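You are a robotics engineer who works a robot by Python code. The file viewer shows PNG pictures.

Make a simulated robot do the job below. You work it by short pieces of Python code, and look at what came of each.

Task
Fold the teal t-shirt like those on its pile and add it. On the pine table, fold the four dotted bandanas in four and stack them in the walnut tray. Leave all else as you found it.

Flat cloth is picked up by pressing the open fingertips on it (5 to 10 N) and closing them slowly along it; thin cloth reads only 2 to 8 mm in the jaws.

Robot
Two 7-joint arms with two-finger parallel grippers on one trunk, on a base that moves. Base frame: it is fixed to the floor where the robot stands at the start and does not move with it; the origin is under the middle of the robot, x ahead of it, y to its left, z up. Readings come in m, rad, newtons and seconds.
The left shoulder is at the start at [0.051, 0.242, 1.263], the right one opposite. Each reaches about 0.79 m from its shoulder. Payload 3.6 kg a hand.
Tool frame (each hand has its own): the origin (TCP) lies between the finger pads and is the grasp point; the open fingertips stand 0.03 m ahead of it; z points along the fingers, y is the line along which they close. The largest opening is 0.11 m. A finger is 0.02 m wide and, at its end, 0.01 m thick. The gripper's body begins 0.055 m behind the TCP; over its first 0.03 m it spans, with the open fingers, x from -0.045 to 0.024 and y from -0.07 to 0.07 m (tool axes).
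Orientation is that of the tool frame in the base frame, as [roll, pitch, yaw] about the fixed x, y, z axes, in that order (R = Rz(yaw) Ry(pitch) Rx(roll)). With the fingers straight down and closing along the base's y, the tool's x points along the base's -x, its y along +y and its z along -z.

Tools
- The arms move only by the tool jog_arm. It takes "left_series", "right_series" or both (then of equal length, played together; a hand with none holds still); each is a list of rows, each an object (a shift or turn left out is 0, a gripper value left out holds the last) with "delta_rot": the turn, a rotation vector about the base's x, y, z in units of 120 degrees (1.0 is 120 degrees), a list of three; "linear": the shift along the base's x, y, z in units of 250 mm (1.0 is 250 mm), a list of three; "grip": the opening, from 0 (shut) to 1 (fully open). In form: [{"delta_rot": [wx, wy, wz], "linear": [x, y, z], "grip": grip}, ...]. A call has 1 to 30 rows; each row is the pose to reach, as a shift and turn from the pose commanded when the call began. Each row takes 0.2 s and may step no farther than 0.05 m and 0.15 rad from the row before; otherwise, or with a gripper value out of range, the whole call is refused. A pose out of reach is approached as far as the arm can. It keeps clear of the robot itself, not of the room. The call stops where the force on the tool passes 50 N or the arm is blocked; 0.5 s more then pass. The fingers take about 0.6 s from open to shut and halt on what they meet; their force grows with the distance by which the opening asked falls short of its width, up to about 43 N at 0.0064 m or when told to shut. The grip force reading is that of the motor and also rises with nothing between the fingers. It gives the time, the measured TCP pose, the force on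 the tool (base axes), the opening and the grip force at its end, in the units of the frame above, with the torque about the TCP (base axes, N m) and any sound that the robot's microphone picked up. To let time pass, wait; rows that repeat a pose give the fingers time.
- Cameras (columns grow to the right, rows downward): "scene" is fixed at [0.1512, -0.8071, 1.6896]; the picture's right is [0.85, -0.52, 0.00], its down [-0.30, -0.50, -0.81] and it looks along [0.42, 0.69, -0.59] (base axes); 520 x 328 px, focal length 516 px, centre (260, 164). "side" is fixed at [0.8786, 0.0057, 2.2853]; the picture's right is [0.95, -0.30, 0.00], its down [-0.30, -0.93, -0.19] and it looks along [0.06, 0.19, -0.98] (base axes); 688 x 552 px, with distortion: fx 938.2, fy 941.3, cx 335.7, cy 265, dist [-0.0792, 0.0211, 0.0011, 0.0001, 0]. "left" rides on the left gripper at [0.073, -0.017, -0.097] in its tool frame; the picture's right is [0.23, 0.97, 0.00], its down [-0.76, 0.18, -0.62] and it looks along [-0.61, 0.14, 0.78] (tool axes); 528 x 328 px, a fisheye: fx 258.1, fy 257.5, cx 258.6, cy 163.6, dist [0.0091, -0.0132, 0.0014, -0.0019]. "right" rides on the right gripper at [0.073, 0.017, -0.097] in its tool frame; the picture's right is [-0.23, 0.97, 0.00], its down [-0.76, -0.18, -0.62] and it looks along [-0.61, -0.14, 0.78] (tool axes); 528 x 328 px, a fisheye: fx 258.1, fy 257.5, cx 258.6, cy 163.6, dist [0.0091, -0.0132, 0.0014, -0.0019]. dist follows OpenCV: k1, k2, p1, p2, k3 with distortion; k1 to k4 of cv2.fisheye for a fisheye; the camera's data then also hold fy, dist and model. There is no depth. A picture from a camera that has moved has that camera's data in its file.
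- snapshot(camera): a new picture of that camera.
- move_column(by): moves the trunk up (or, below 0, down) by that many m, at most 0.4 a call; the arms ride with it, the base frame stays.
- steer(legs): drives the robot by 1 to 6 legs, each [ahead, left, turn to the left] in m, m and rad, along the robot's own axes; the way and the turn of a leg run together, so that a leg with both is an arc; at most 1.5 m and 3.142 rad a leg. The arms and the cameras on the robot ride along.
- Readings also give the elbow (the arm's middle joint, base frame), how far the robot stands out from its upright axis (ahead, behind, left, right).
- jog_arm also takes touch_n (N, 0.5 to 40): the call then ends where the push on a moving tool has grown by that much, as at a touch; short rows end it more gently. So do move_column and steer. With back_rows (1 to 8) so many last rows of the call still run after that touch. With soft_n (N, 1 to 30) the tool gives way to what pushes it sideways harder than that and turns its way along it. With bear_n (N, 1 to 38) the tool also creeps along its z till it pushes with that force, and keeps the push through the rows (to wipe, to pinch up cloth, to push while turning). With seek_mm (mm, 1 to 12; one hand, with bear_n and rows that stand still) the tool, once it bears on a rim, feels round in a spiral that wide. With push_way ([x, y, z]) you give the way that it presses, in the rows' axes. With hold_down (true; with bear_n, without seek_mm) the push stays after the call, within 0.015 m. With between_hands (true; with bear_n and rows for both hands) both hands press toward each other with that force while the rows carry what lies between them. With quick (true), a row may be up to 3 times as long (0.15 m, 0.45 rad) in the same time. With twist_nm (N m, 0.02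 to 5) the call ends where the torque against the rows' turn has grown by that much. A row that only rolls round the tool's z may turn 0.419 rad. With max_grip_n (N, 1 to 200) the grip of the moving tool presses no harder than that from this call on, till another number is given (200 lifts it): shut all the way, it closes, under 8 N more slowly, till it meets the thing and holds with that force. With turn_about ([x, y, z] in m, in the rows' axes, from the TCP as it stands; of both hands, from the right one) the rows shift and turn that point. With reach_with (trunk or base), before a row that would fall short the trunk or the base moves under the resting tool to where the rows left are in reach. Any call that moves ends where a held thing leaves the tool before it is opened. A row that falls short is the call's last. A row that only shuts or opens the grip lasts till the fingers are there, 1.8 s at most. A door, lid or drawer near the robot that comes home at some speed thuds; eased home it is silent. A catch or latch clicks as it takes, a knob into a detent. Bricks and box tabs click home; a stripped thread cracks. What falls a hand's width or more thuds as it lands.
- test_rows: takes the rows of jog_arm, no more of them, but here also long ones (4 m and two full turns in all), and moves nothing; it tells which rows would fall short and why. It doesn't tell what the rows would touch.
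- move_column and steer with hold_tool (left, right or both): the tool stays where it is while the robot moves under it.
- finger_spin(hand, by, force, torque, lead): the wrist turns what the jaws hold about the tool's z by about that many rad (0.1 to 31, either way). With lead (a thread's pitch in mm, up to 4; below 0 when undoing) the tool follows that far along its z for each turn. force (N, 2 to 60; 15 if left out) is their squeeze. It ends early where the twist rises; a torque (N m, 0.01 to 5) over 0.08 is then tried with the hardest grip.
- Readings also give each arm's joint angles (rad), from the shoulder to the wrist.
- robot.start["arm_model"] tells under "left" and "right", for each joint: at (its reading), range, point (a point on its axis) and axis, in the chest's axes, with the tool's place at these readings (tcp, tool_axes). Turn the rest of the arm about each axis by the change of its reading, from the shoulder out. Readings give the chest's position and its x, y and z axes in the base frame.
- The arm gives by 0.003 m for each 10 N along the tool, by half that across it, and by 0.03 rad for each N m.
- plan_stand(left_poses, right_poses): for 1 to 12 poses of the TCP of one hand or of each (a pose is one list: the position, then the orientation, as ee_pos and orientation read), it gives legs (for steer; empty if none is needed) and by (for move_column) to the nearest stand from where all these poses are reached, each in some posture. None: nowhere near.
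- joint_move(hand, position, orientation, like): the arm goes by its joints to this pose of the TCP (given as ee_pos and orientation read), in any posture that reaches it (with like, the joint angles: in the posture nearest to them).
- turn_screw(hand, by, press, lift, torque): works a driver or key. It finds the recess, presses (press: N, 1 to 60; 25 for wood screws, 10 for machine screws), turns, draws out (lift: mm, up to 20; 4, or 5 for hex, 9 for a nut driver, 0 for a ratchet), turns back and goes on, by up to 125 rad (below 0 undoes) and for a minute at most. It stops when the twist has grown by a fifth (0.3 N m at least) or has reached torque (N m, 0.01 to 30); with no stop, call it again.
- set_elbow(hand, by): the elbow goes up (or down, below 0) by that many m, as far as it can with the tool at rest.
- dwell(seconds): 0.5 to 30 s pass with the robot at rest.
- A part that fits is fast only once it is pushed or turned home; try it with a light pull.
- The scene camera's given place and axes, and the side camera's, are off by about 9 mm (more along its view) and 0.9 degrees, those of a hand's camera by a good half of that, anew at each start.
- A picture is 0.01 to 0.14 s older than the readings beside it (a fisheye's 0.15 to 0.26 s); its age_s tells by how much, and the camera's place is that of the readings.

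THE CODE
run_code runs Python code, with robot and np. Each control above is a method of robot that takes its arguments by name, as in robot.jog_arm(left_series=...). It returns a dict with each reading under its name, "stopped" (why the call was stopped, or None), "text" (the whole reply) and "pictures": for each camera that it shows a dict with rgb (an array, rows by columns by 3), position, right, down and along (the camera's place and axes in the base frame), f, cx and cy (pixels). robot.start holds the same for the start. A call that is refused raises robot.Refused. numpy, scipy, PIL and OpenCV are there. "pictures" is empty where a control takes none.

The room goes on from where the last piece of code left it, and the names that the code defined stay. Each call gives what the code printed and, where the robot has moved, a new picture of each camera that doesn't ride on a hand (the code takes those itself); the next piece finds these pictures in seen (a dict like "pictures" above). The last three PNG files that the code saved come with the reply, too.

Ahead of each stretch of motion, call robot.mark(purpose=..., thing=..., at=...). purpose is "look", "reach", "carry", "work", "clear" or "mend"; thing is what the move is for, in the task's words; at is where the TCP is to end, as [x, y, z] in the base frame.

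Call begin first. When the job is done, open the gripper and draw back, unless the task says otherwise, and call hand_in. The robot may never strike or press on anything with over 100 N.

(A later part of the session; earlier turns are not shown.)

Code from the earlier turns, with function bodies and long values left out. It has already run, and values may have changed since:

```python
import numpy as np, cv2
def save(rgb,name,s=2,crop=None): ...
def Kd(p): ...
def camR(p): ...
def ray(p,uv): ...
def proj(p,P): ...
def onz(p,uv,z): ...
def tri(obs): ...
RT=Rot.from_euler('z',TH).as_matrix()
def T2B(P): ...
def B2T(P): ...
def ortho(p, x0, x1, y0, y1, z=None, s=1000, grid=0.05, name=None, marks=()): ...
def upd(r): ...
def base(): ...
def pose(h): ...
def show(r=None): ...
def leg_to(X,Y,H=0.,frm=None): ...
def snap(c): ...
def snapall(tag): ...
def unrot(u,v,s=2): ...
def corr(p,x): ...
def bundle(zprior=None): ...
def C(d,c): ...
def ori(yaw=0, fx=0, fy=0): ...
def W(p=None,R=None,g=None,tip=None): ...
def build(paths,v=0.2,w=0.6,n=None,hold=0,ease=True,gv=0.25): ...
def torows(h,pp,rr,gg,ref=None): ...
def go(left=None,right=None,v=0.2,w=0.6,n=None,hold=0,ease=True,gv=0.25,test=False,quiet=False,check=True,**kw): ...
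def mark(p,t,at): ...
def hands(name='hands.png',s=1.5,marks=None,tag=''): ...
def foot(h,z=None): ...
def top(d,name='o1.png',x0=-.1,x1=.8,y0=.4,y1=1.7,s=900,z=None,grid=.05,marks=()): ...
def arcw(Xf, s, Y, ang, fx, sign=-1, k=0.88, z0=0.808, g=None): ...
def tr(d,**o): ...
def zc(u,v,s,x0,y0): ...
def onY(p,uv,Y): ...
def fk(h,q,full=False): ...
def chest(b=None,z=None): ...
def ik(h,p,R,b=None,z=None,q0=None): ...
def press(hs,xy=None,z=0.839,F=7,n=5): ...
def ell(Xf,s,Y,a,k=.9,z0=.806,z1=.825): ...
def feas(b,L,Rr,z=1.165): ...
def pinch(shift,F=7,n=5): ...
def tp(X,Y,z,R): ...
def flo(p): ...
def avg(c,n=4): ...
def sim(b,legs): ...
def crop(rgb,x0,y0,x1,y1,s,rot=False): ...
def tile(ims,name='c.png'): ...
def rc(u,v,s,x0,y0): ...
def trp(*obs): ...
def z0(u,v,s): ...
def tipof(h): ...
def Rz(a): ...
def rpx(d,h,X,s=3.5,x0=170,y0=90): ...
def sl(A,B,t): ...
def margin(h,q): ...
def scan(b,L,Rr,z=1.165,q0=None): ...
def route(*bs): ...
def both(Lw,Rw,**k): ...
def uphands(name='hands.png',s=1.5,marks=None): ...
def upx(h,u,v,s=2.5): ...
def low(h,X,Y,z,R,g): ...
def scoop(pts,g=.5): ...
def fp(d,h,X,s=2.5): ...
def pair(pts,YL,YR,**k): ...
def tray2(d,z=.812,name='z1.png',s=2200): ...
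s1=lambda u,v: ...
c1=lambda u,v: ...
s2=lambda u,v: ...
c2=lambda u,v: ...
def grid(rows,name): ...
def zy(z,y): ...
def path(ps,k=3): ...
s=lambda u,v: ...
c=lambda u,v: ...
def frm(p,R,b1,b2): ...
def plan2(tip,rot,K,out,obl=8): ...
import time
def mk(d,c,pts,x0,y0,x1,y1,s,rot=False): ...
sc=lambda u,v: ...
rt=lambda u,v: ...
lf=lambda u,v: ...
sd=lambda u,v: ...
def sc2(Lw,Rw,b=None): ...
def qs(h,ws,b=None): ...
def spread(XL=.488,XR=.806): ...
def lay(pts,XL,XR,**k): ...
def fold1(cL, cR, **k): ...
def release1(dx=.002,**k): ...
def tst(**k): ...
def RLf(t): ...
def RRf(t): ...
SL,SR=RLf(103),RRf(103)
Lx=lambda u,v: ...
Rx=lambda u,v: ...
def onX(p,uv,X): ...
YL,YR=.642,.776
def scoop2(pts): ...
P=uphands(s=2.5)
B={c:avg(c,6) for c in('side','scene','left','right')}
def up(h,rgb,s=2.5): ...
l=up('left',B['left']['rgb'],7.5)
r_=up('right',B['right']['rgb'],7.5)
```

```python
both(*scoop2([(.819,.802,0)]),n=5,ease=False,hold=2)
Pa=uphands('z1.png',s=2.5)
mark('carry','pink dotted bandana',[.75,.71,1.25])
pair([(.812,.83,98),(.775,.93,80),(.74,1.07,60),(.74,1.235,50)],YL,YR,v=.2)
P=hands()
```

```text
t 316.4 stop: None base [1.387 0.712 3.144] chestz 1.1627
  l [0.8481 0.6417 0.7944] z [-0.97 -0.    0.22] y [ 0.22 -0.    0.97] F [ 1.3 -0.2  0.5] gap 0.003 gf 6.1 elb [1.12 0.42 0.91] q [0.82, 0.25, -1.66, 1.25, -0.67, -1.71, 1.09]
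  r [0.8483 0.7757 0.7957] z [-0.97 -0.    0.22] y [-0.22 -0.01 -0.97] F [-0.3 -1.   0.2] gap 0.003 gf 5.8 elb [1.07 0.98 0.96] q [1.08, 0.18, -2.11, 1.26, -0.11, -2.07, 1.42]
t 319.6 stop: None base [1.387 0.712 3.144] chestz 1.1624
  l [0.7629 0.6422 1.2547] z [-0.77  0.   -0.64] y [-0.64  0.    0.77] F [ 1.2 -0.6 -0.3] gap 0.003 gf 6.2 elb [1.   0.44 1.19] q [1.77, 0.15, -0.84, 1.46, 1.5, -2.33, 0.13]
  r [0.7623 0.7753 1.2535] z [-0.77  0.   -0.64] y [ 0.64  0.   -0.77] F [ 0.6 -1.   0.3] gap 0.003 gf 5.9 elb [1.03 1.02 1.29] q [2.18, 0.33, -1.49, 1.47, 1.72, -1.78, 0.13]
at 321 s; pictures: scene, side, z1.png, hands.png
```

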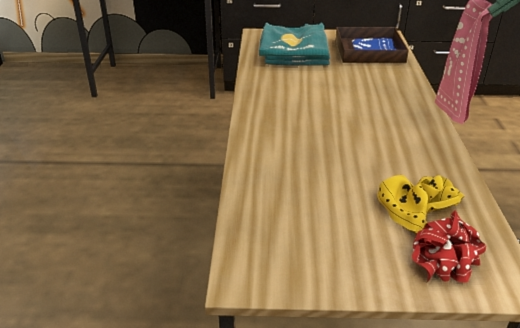

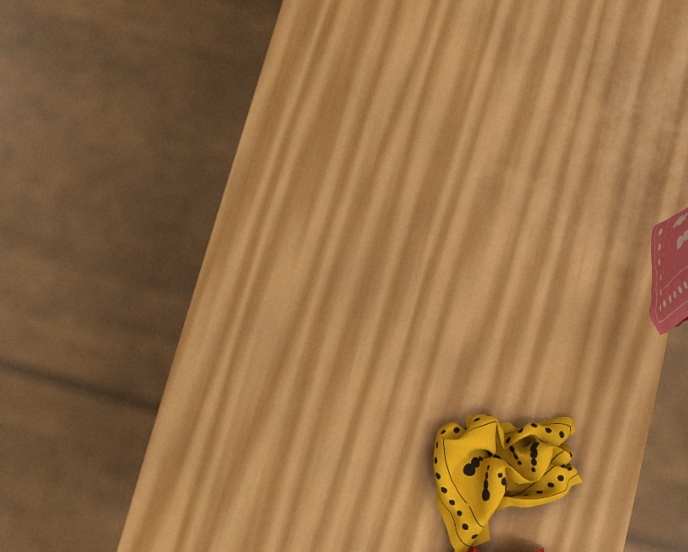

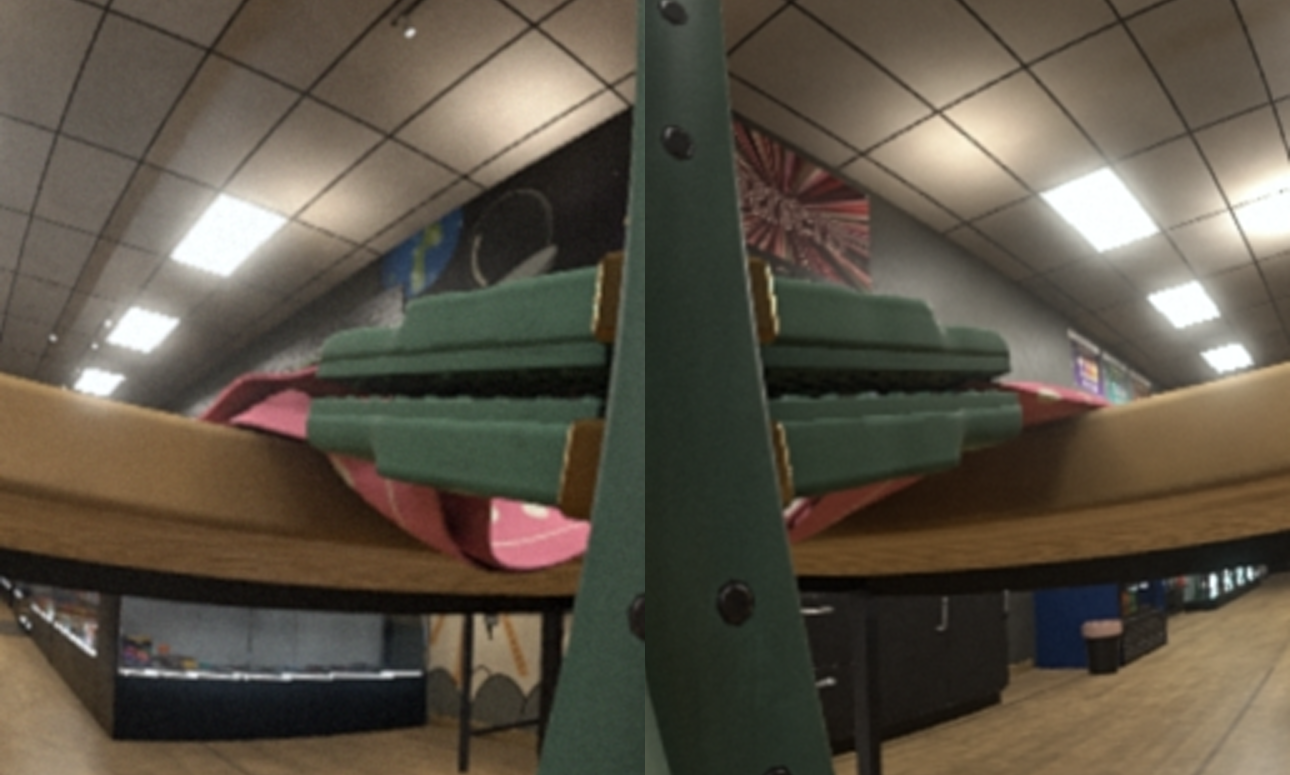

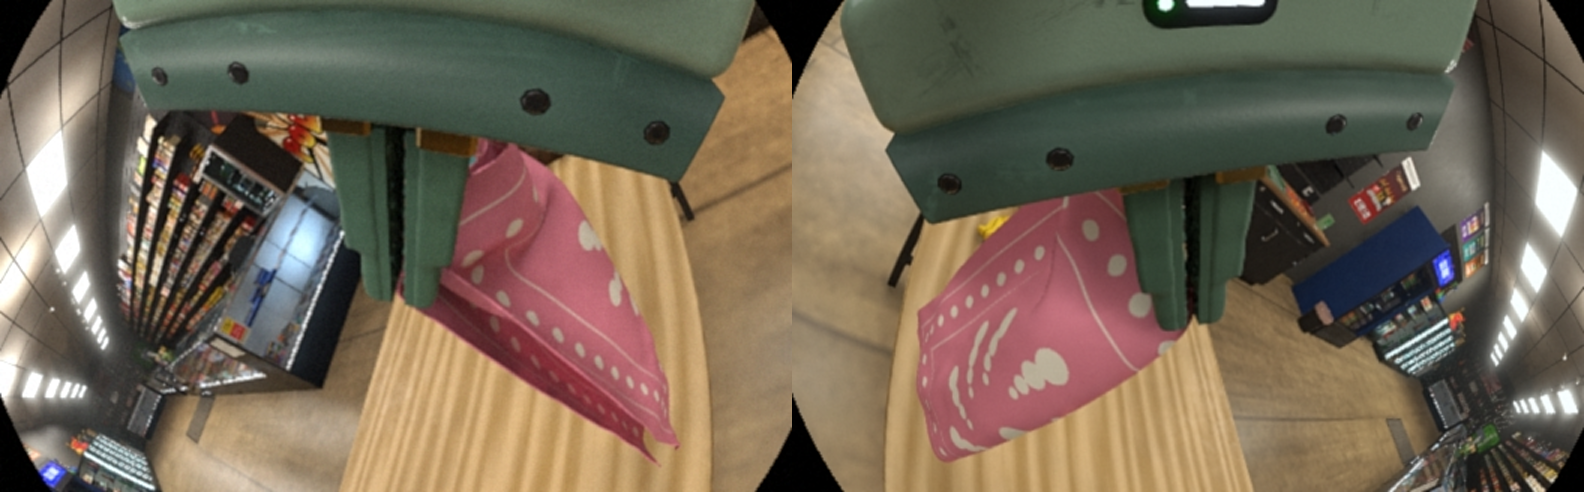

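```python
mark('carry','pink dotted bandana',[.71,1.43,1.19])
upd(robot.steer(legs=route((1.235,1.43,180)))); show()
YL2,YR2=1.431-.076,1.431+.076
pair([(.65,1.222,50),(.69,1.18,50)],YL2,YR2,v=.13)
time.sleep(1.0)
P=hands(); 
tile([crop(P['scene']['rgb'],320,0,440,80,8)],'z1.png')
```

```text
leg dist 0.53 edge dist 0.45
t 325.1 stop: None base [1.236 1.426 3.15 ] chestz 1.1624
  l [0.6072 1.3597 1.2544] z [-0.77  0.01 -0.64] y [-0.64  0.    0.77] F [ 1.1 -0.4 -0.2] gap 0.003 gf 6.2 elb [0.84 1.16 1.19] q [1.77, 0.15, -0.84, 1.46, 1.5, -2.33, 0.13]
  r [0.6063 1.4931 1.2532] z [-0.77  0.   -0.64] y [ 0.64  0.   -0.77] F [ 0.6 -0.9  0.5] gap 0.003 gf 5.9 elb [0.87 1.74 1.29] q [2.18, 0.33, -1.49, 1.47, 1.72, -1.78, 0.13]
t 327.0 stop: None base [1.236 1.426 3.15 ] chestz 1.1637
  l [0.7133 1.3546 1.1993] z [-0.77 -0.   -0.64] y [-0.64 -0.    0.77] F [ 0.9 -0.4  0.2] gap 0.003 gf 6.9 elb [0.86 1.09 1.21] q [1.87, 0.4, -1.16, 1.99, 1.88, -2.4, 0.7]
  r [0.7135 1.5065 1.1987] z [-0.77  0.   -0.64] y [ 0.64  0.   -0.77] F [ 0.4 -0.7  0.3] gap 0.003 gf 6.3 elb [0.9  1.79 1.3 ] q [2.26, 0.51, -1.58, 2.02, 1.81, -1.88, 0.55]
at 329 s; pictures: scene, side, hands.png, z1.png
```

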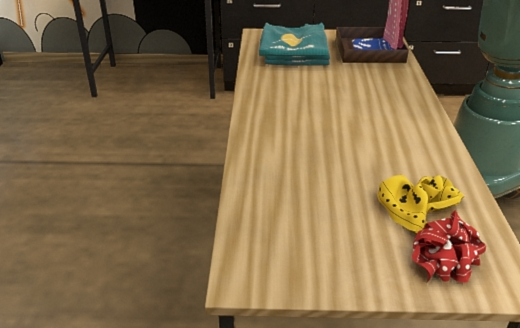

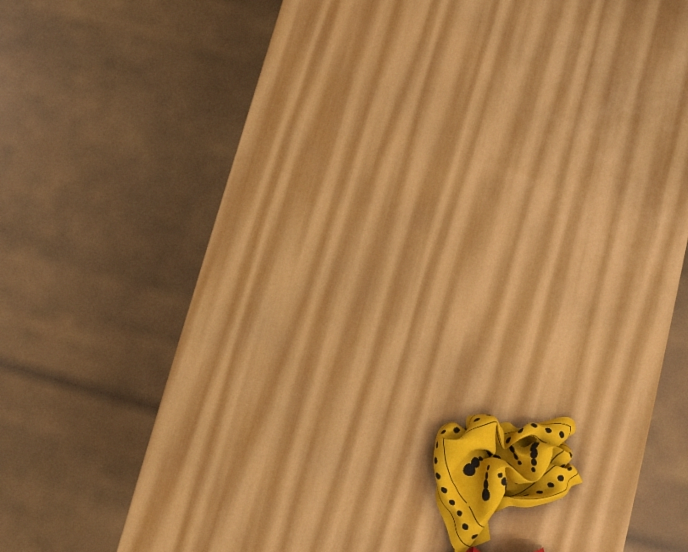

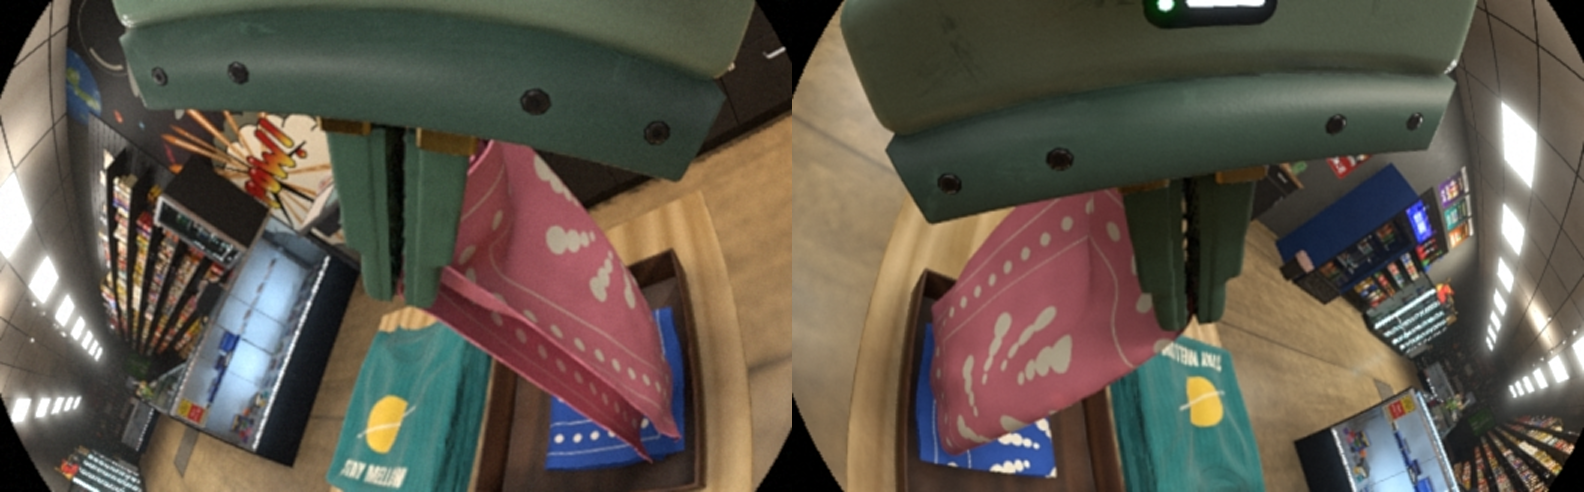

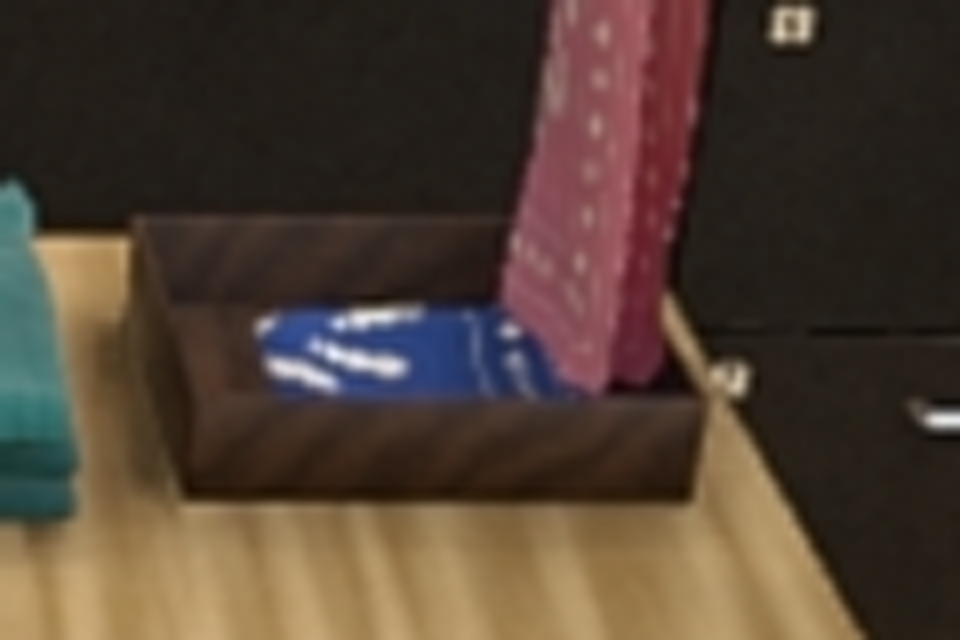

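```python
B=snapall('')
tile([crop(B['left']['rgb'],340,170,500,328,5,True),crop(B['right']['rgb'],60,160,220,328,5,True),crop(B['scene']['rgb'],370,20,415,60,9)],'z1.png')
sc=lambda u,v: zc(u,v,8,320,0)
tr(P,left=unrot(650,461,1.5),scene=sc(598,392)); tr(P,left=unrot(681,436,1.5),scene=sc(652,382)); tr(P,right=unrot(952-792,452,1.5),scene=sc(503,302))
```

```text
[0.682 1.337 0.851] [array([-2.6, -0.8]), array([-0.9, -0.5])]
[0.715 1.358 0.849] [array([-2.9, -0.7]), array([-1.1, -0.5])]
[0.669 1.503 0.835] [array([-0.5, -0.2]), array([0.2, 0.1])]
at 329 s; pictures: none, as the robot has not moved
```

```python
YL2,YR2=1.438-.077,1.438+.077
mark('work','pink dotted bandana',[.51,1.44,.98])
pair([(.698,1.156,50),(.673,1.125,48),(.60,1.056,44),(.53,.993,40),(.49,.957,37)],YL2,YR2,v=.12)
P=hands(); tray2(P,z=.822)
```

```text
t 332.3 stop: None base [1.236 1.426 3.15 ] chestz 1.162
  l [0.5081 1.3609 0.9812] z [-0.61  0.   -0.8 ] y [-0.8   0.01  0.61] F [ 1.  -0.3 -0.1] gap 0.003 gf 6.0 elb [0.85 1.18 1.09] q [1.49, 0.09, -1.13, 0.97, 1.11, -1.53, -0.33]
  r [0.5077 1.5155 0.9812] z [-0.6 -0.  -0.8] y [ 0.8 -0.  -0.6] F [ 0.6 -0.4  0.6] gap 0.003 gf 6.7 elb [0.84 1.71 1.15] q [1.7, 0.22, -1.59, 1.04, 1.41, -1.32, -0.24]
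at 333 s; pictures: scene, side, hands.png, z1.png
```

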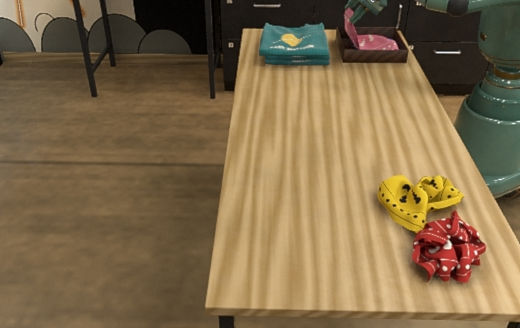

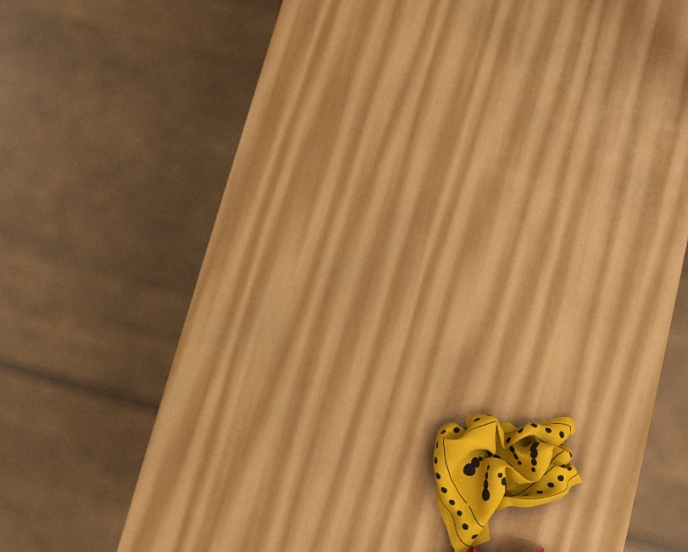

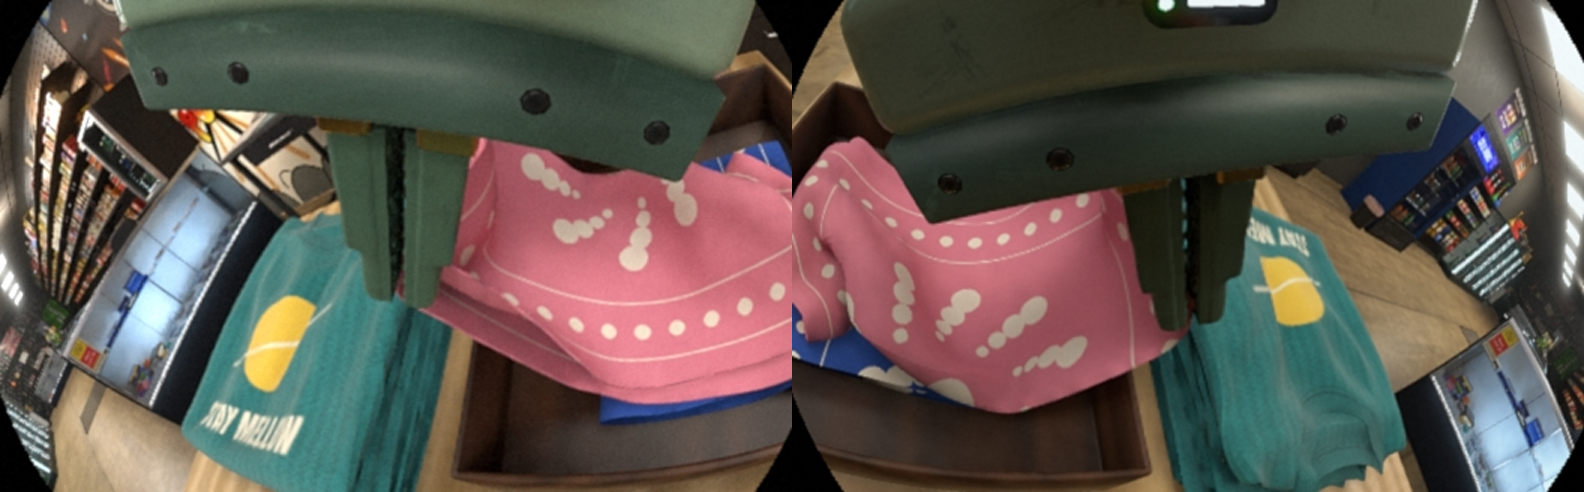

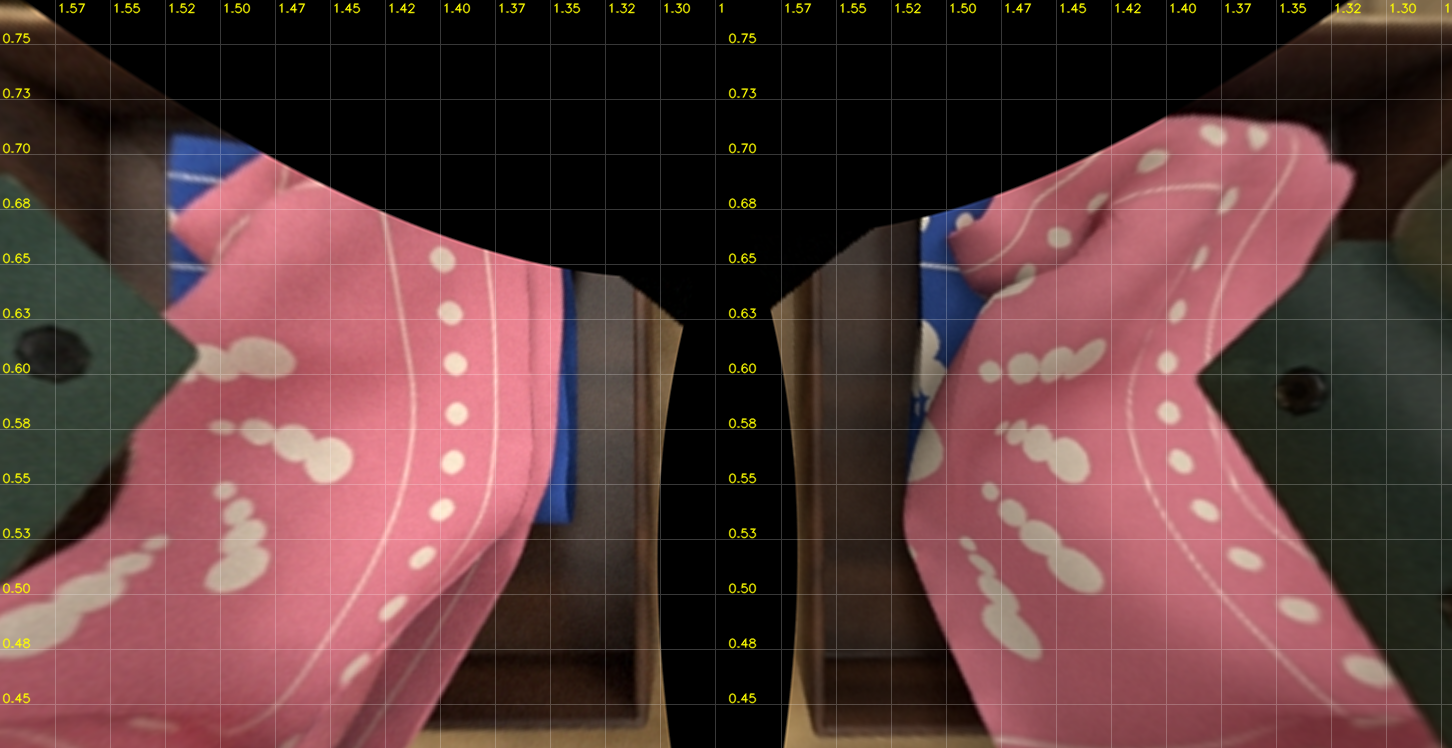

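```python
B={c:avg(c,6) for c in('scene','left','right')}
tile([crop(B['scene']['rgb'],330,0,420,70,10),crop(B['right']['rgb'],0,60,200,290,4,True)],'z1.png')
tile([crop(B['left']['rgb'],380,60,528,300,4,True)],'z2.png')
```

```text
at 333 s; pictures: z1.png, z2.png
```

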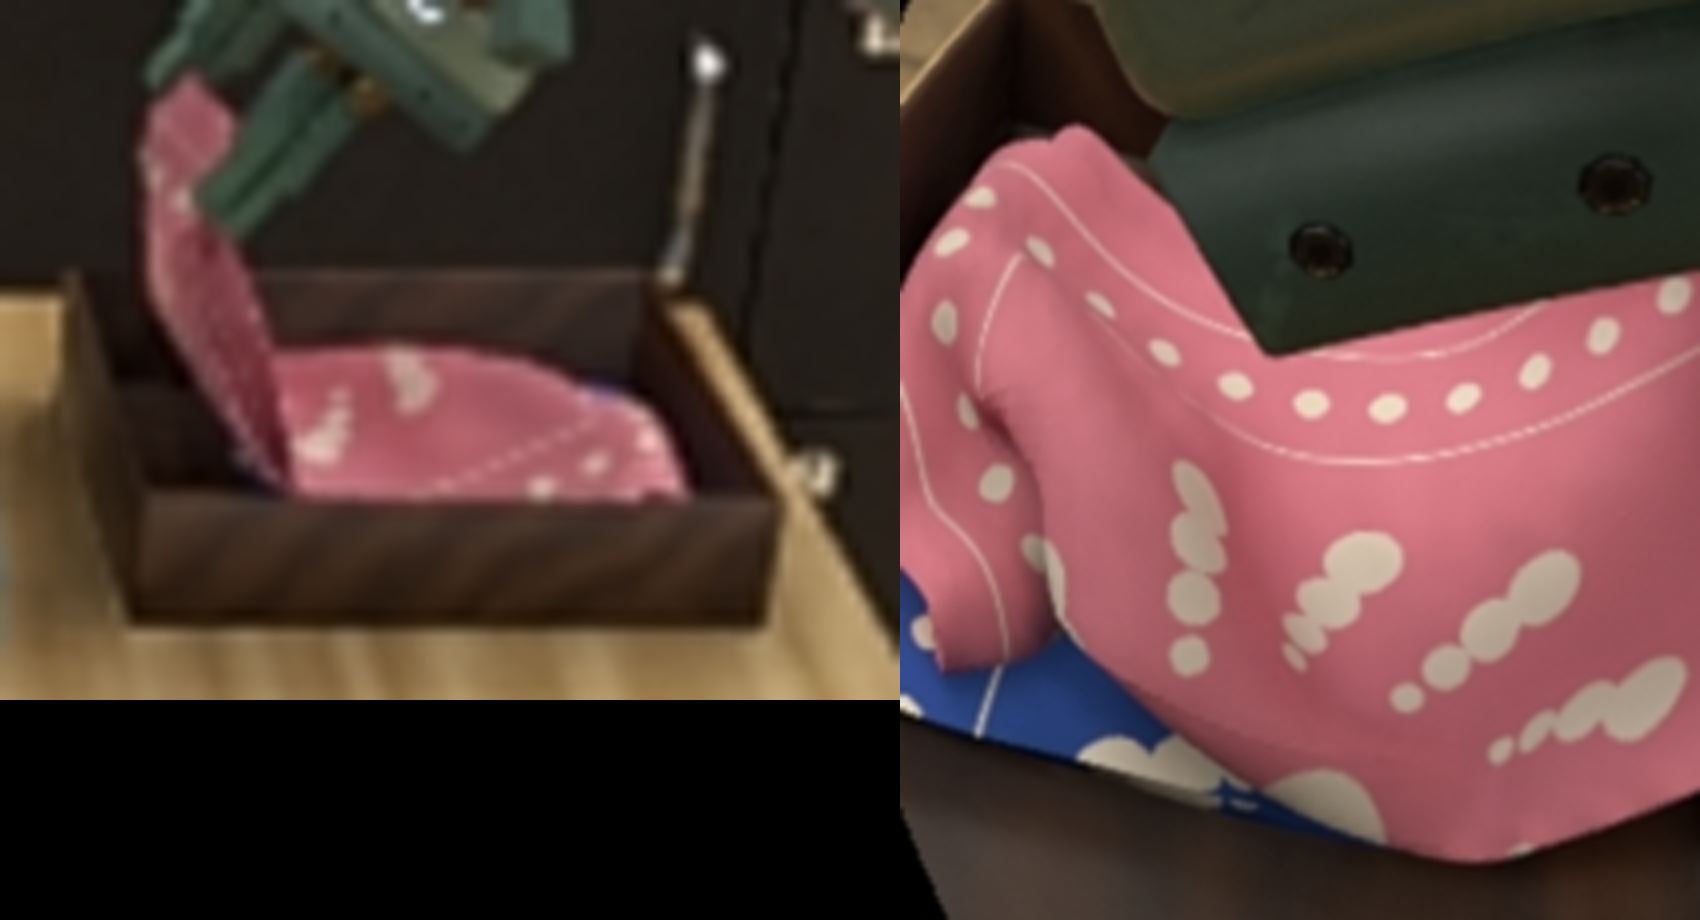

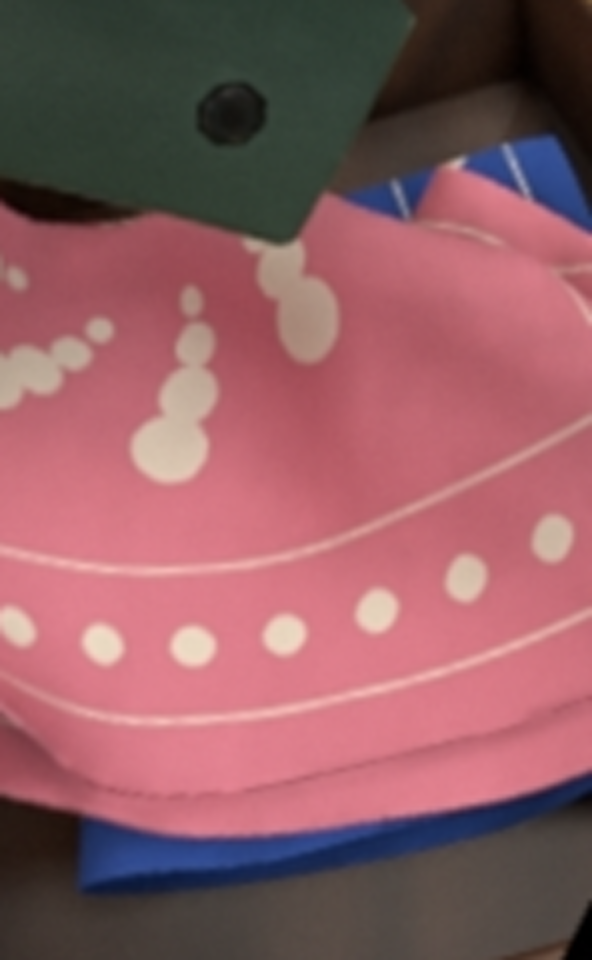

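```python
mark('mend','pink dotted bandana',[.72,1.44,1.2])
pair([(.55,1.04,41),(.63,1.14,47),(.675,1.19,50),(.70,1.183,50)],YL2,YR2,v=.14)
time.sleep(1.5)
B=snapall('')
tile([crop(B['left']['rgb'],340,170,500,328,5,True),crop(B['right']['rgb'],60,160,220,328,5,True)],'z1.png'); tile([crop(B['scene']['rgb'],330,0,420,70,10)],'z2.png')
```

```text
t 336.0 stop: None base [1.236 1.426 3.15 ] chestz 1.1631
  l [0.7233 1.3611 1.2021] z [-0.76  0.   -0.65] y [-0.65 -0.    0.76] F [ 0.7 -0.3 -0.1] gap 0.003 gf 6.2 elb [0.86 1.09 1.22] q [1.91, 0.39, -1.18, 2.0, 1.92, -2.4, 0.74]
  r [0.7237 1.5147 1.203 ] z [-0.76  0.   -0.65] y [ 0.65 -0.   -0.76] F [ 0.4 -0.8  0.1] gap 0.003 gf 5.5 elb [0.91 1.8  1.3 ] q [2.27, 0.54, -1.57, 2.06, 1.84, -1.9, 0.57]
at 338 s; pictures: scene, side, z1.png, z2.png
```

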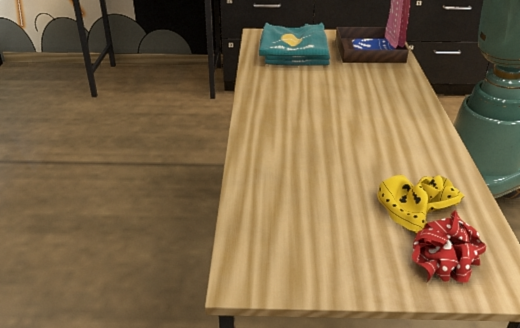

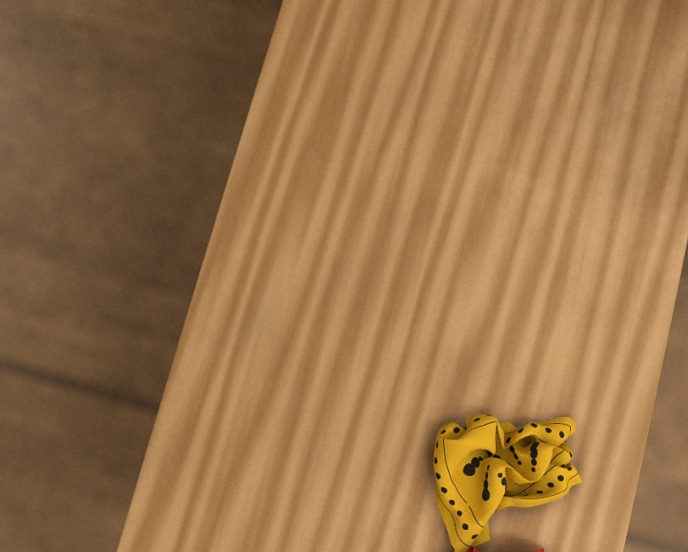

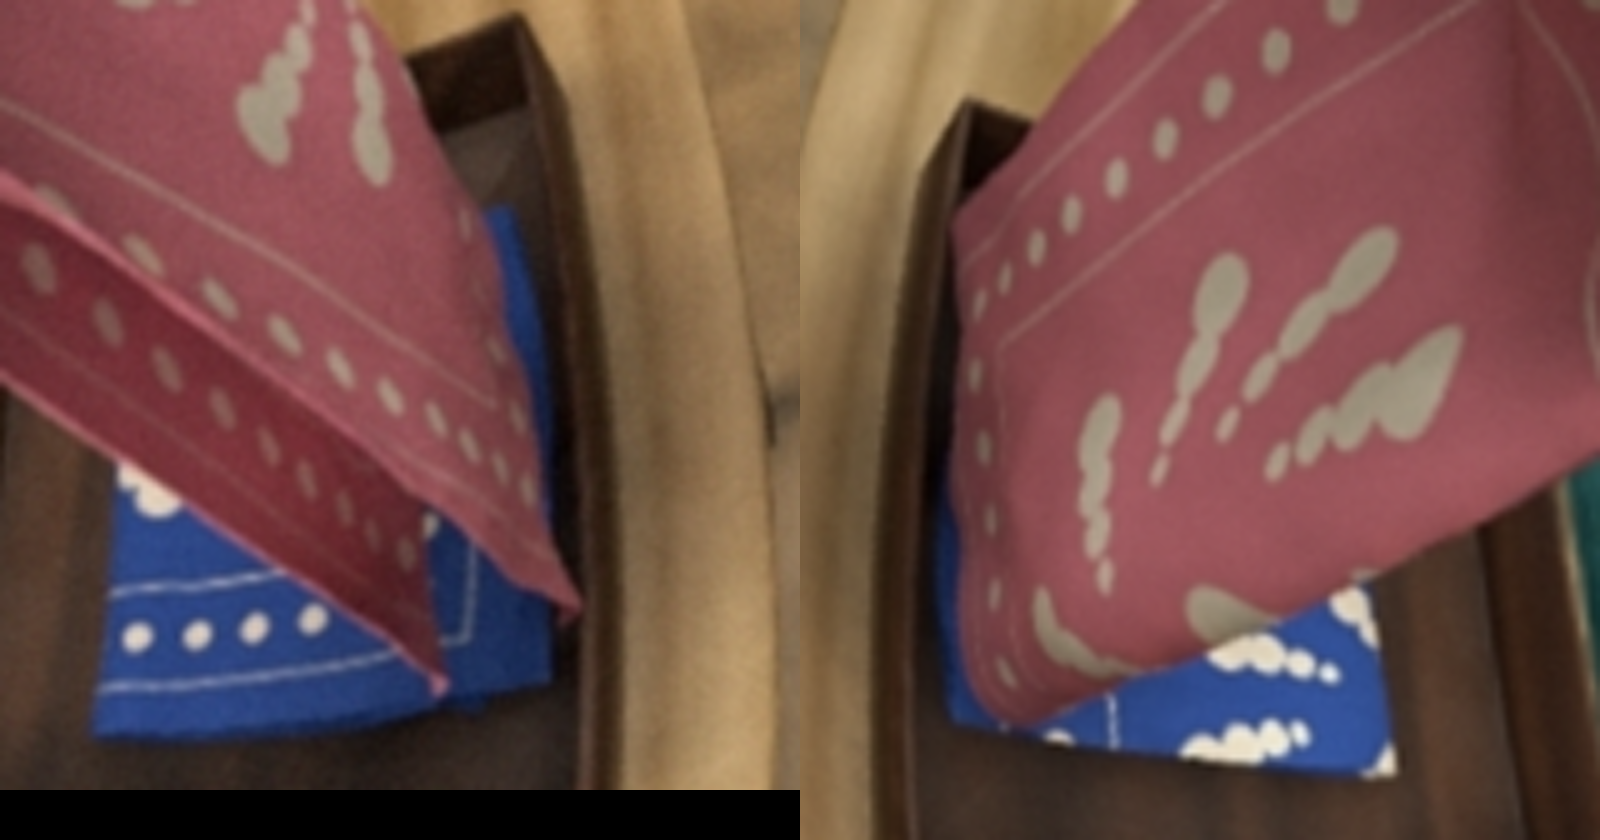

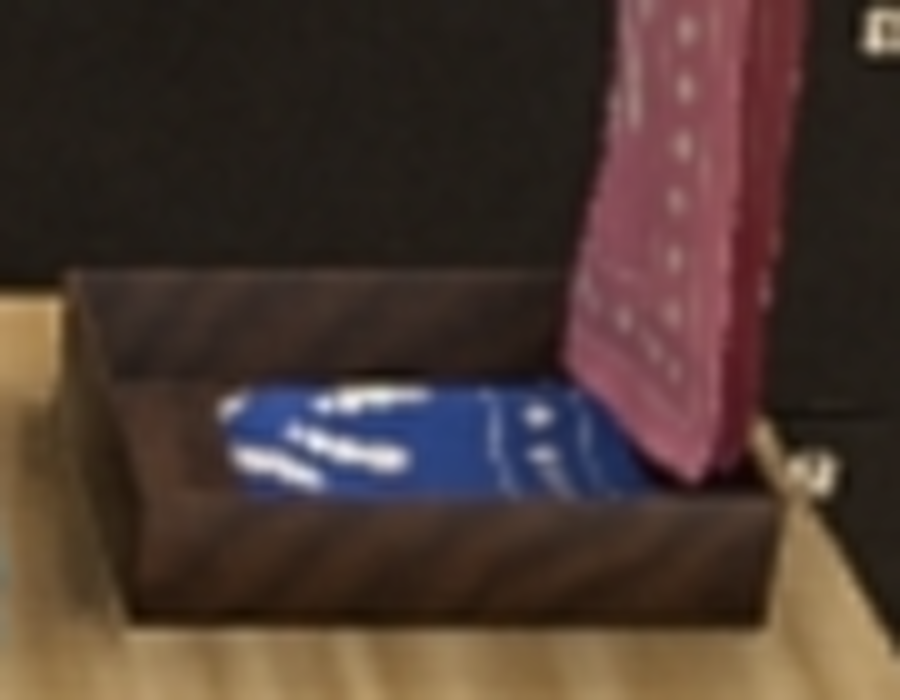

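```python
def pair2(pts,YL,YR,**k):
    # pts: x,z,tilt,dx(right-left),dz(right-left)[,g]
    return both([W(tip=[q[0]-q[3]/2,YL,q[1]-q[4]/2],R=RLf(q[2]),g=q[5] if len(q)>5 else None) for q in pts],[W(tip=[q[0]+q[3]/2,YR,q[1]+q[4]/2],R=RRf(q[2]),g=q[5] if len(q)>5 else None) for q in pts],**k)
YL2,YR2=1.434-.077,1.434+.077
mark('work','pink dotted bandana',[.51,1.44,.98])
pair2([(.705,1.16,50,.012,.007),(.683,1.143,50,.012,.007),(.625,1.118,47,.008,.005),(.565,1.073,43,.003,.002)],YL2,YR2,v=.09)
P=hands(); tray2(P,z=.822); tile([crop(P['scene']['rgb'],330,0,420,70,10)],'z2.png')
```

```text
t 341.9 stop: None base [1.236 1.426 3.15 ] chestz 1.1628
  l [0.5837 1.3574 1.0931] z [-0.68 -0.   -0.73] y [-0.73 -0.    0.68] F [ 0.9 -0.5  0.1] gap 0.003 gf 6.5 elb [0.85 1.13 1.12] q [1.57, 0.26, -1.08, 1.51, 1.34, -1.99, 0.07]
  r [0.5862 1.511  1.0952] z [-0.69 -0.01 -0.73] y [ 0.73  0.   -0.69] F [ 0.6 -0.8  0.6] gap 0.003 gf 6.1 elb [0.86 1.76 1.21] q [1.92, 0.41, -1.58, 1.57, 1.5, -1.6, 0.13]
at 342 s; pictures: scene, side, hands.png, z1.png, z2.png
```

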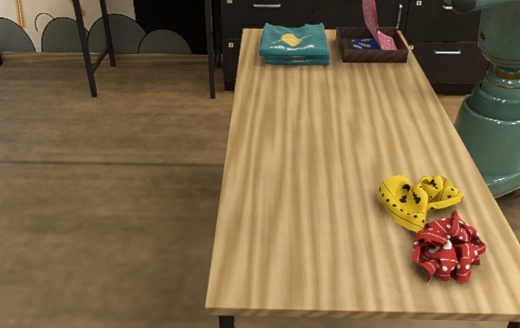

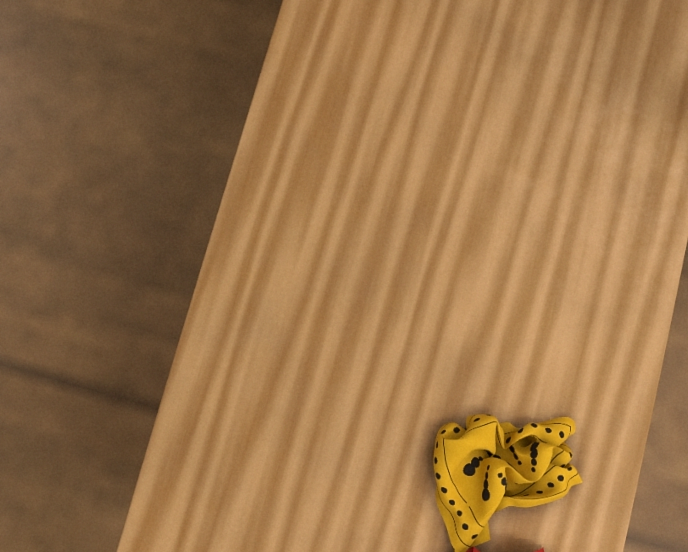

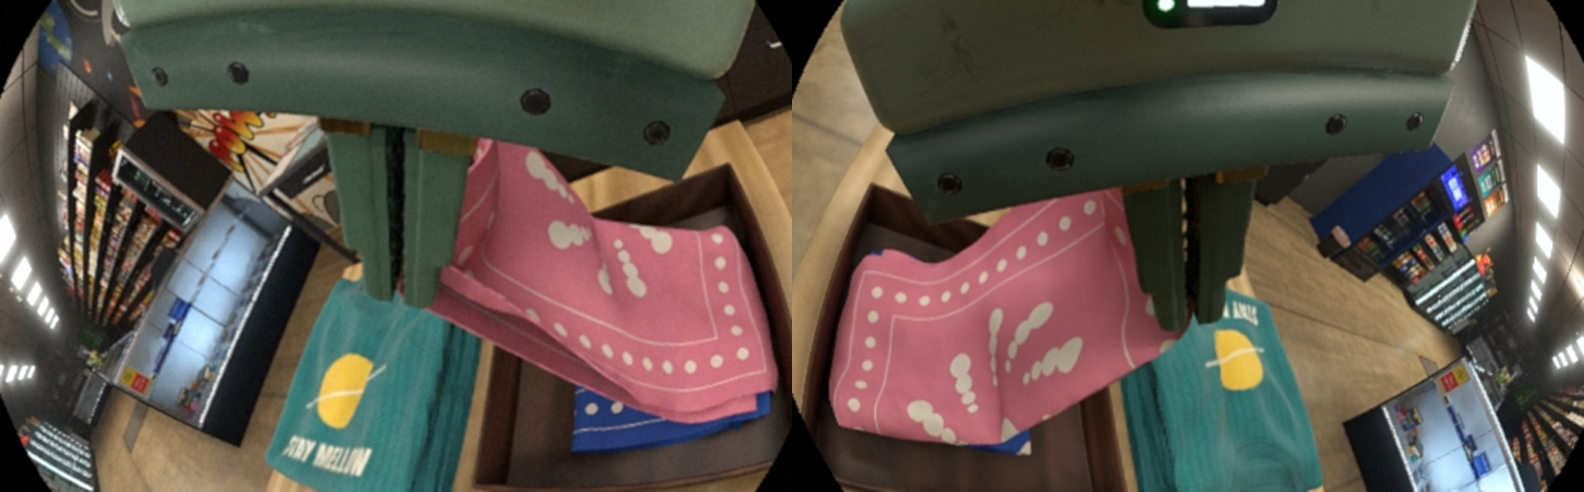

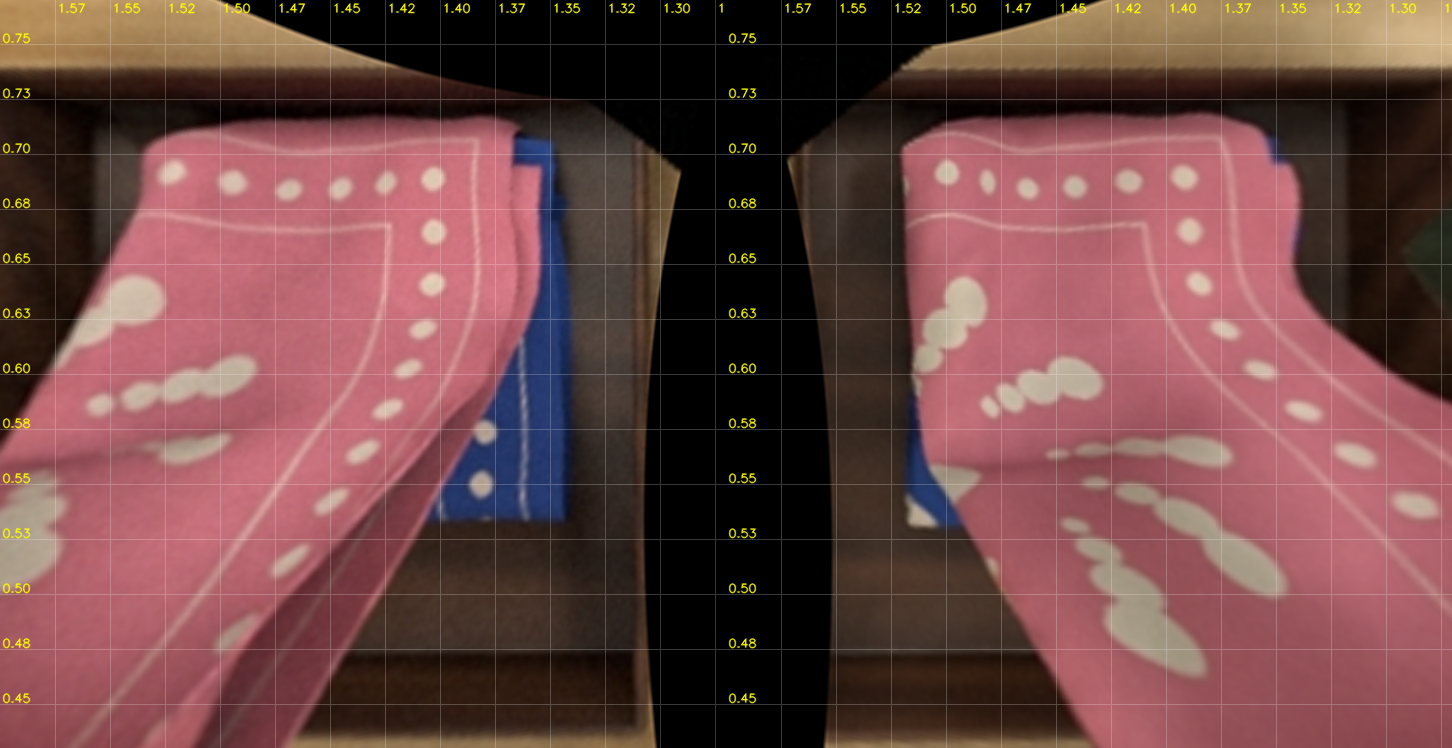

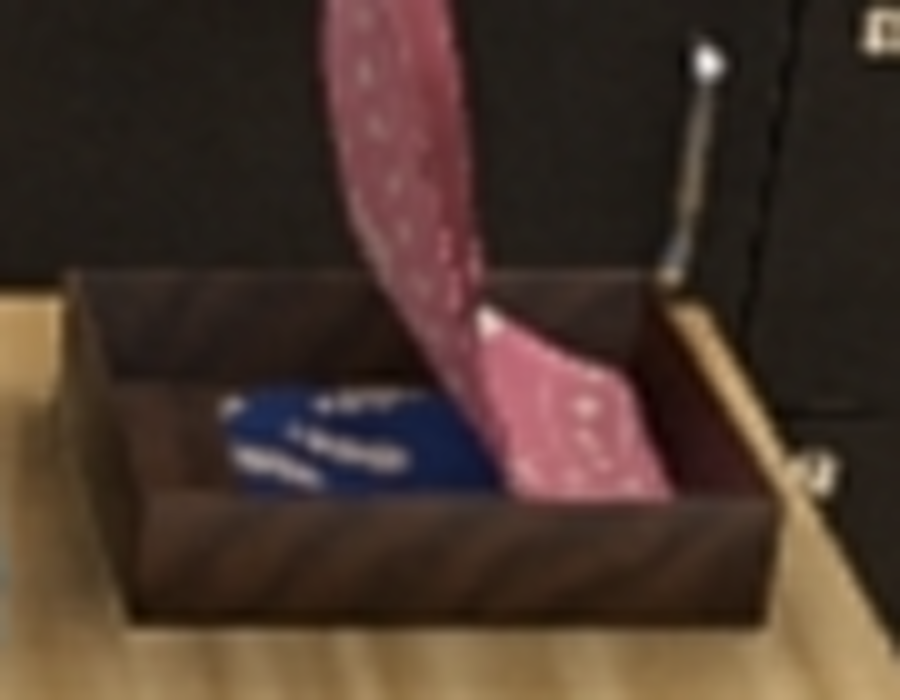

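```python
pair([(.512,1.012,40),(.483,.962,37)],YL2,YR2,v=.11)
P=hands(); tray2(P,z=.824); tile([crop(P['scene']['rgb'],330,0,420,70,10)],'z2.png')
```

```text
t 344.5 stop: None base [1.236 1.426 3.15 ] chestz 1.1622
  l [0.5013 1.3569 0.9873] z [-0.6  0.  -0.8] y [-0.8  0.   0.6] F [ 1.1 -0.6  0.2] gap 0.003 gf 6.5 elb [0.85 1.18 1.1 ] q [1.5, 0.08, -1.11, 0.93, 1.12, -1.52, -0.37]
  r [0.5016 1.5109 0.9868] z [-0.6   0.01 -0.8 ] y [ 0.8  0.  -0.6] F [ 0.5 -0.5  0.6] gap 0.003 gf 5.7 elb [0.84 1.7  1.15] q [1.71, 0.19, -1.58, 0.98, 1.42, -1.32, -0.28]
at 345 s; pictures: scene, side, hands.png, z1.png, z2.png
```

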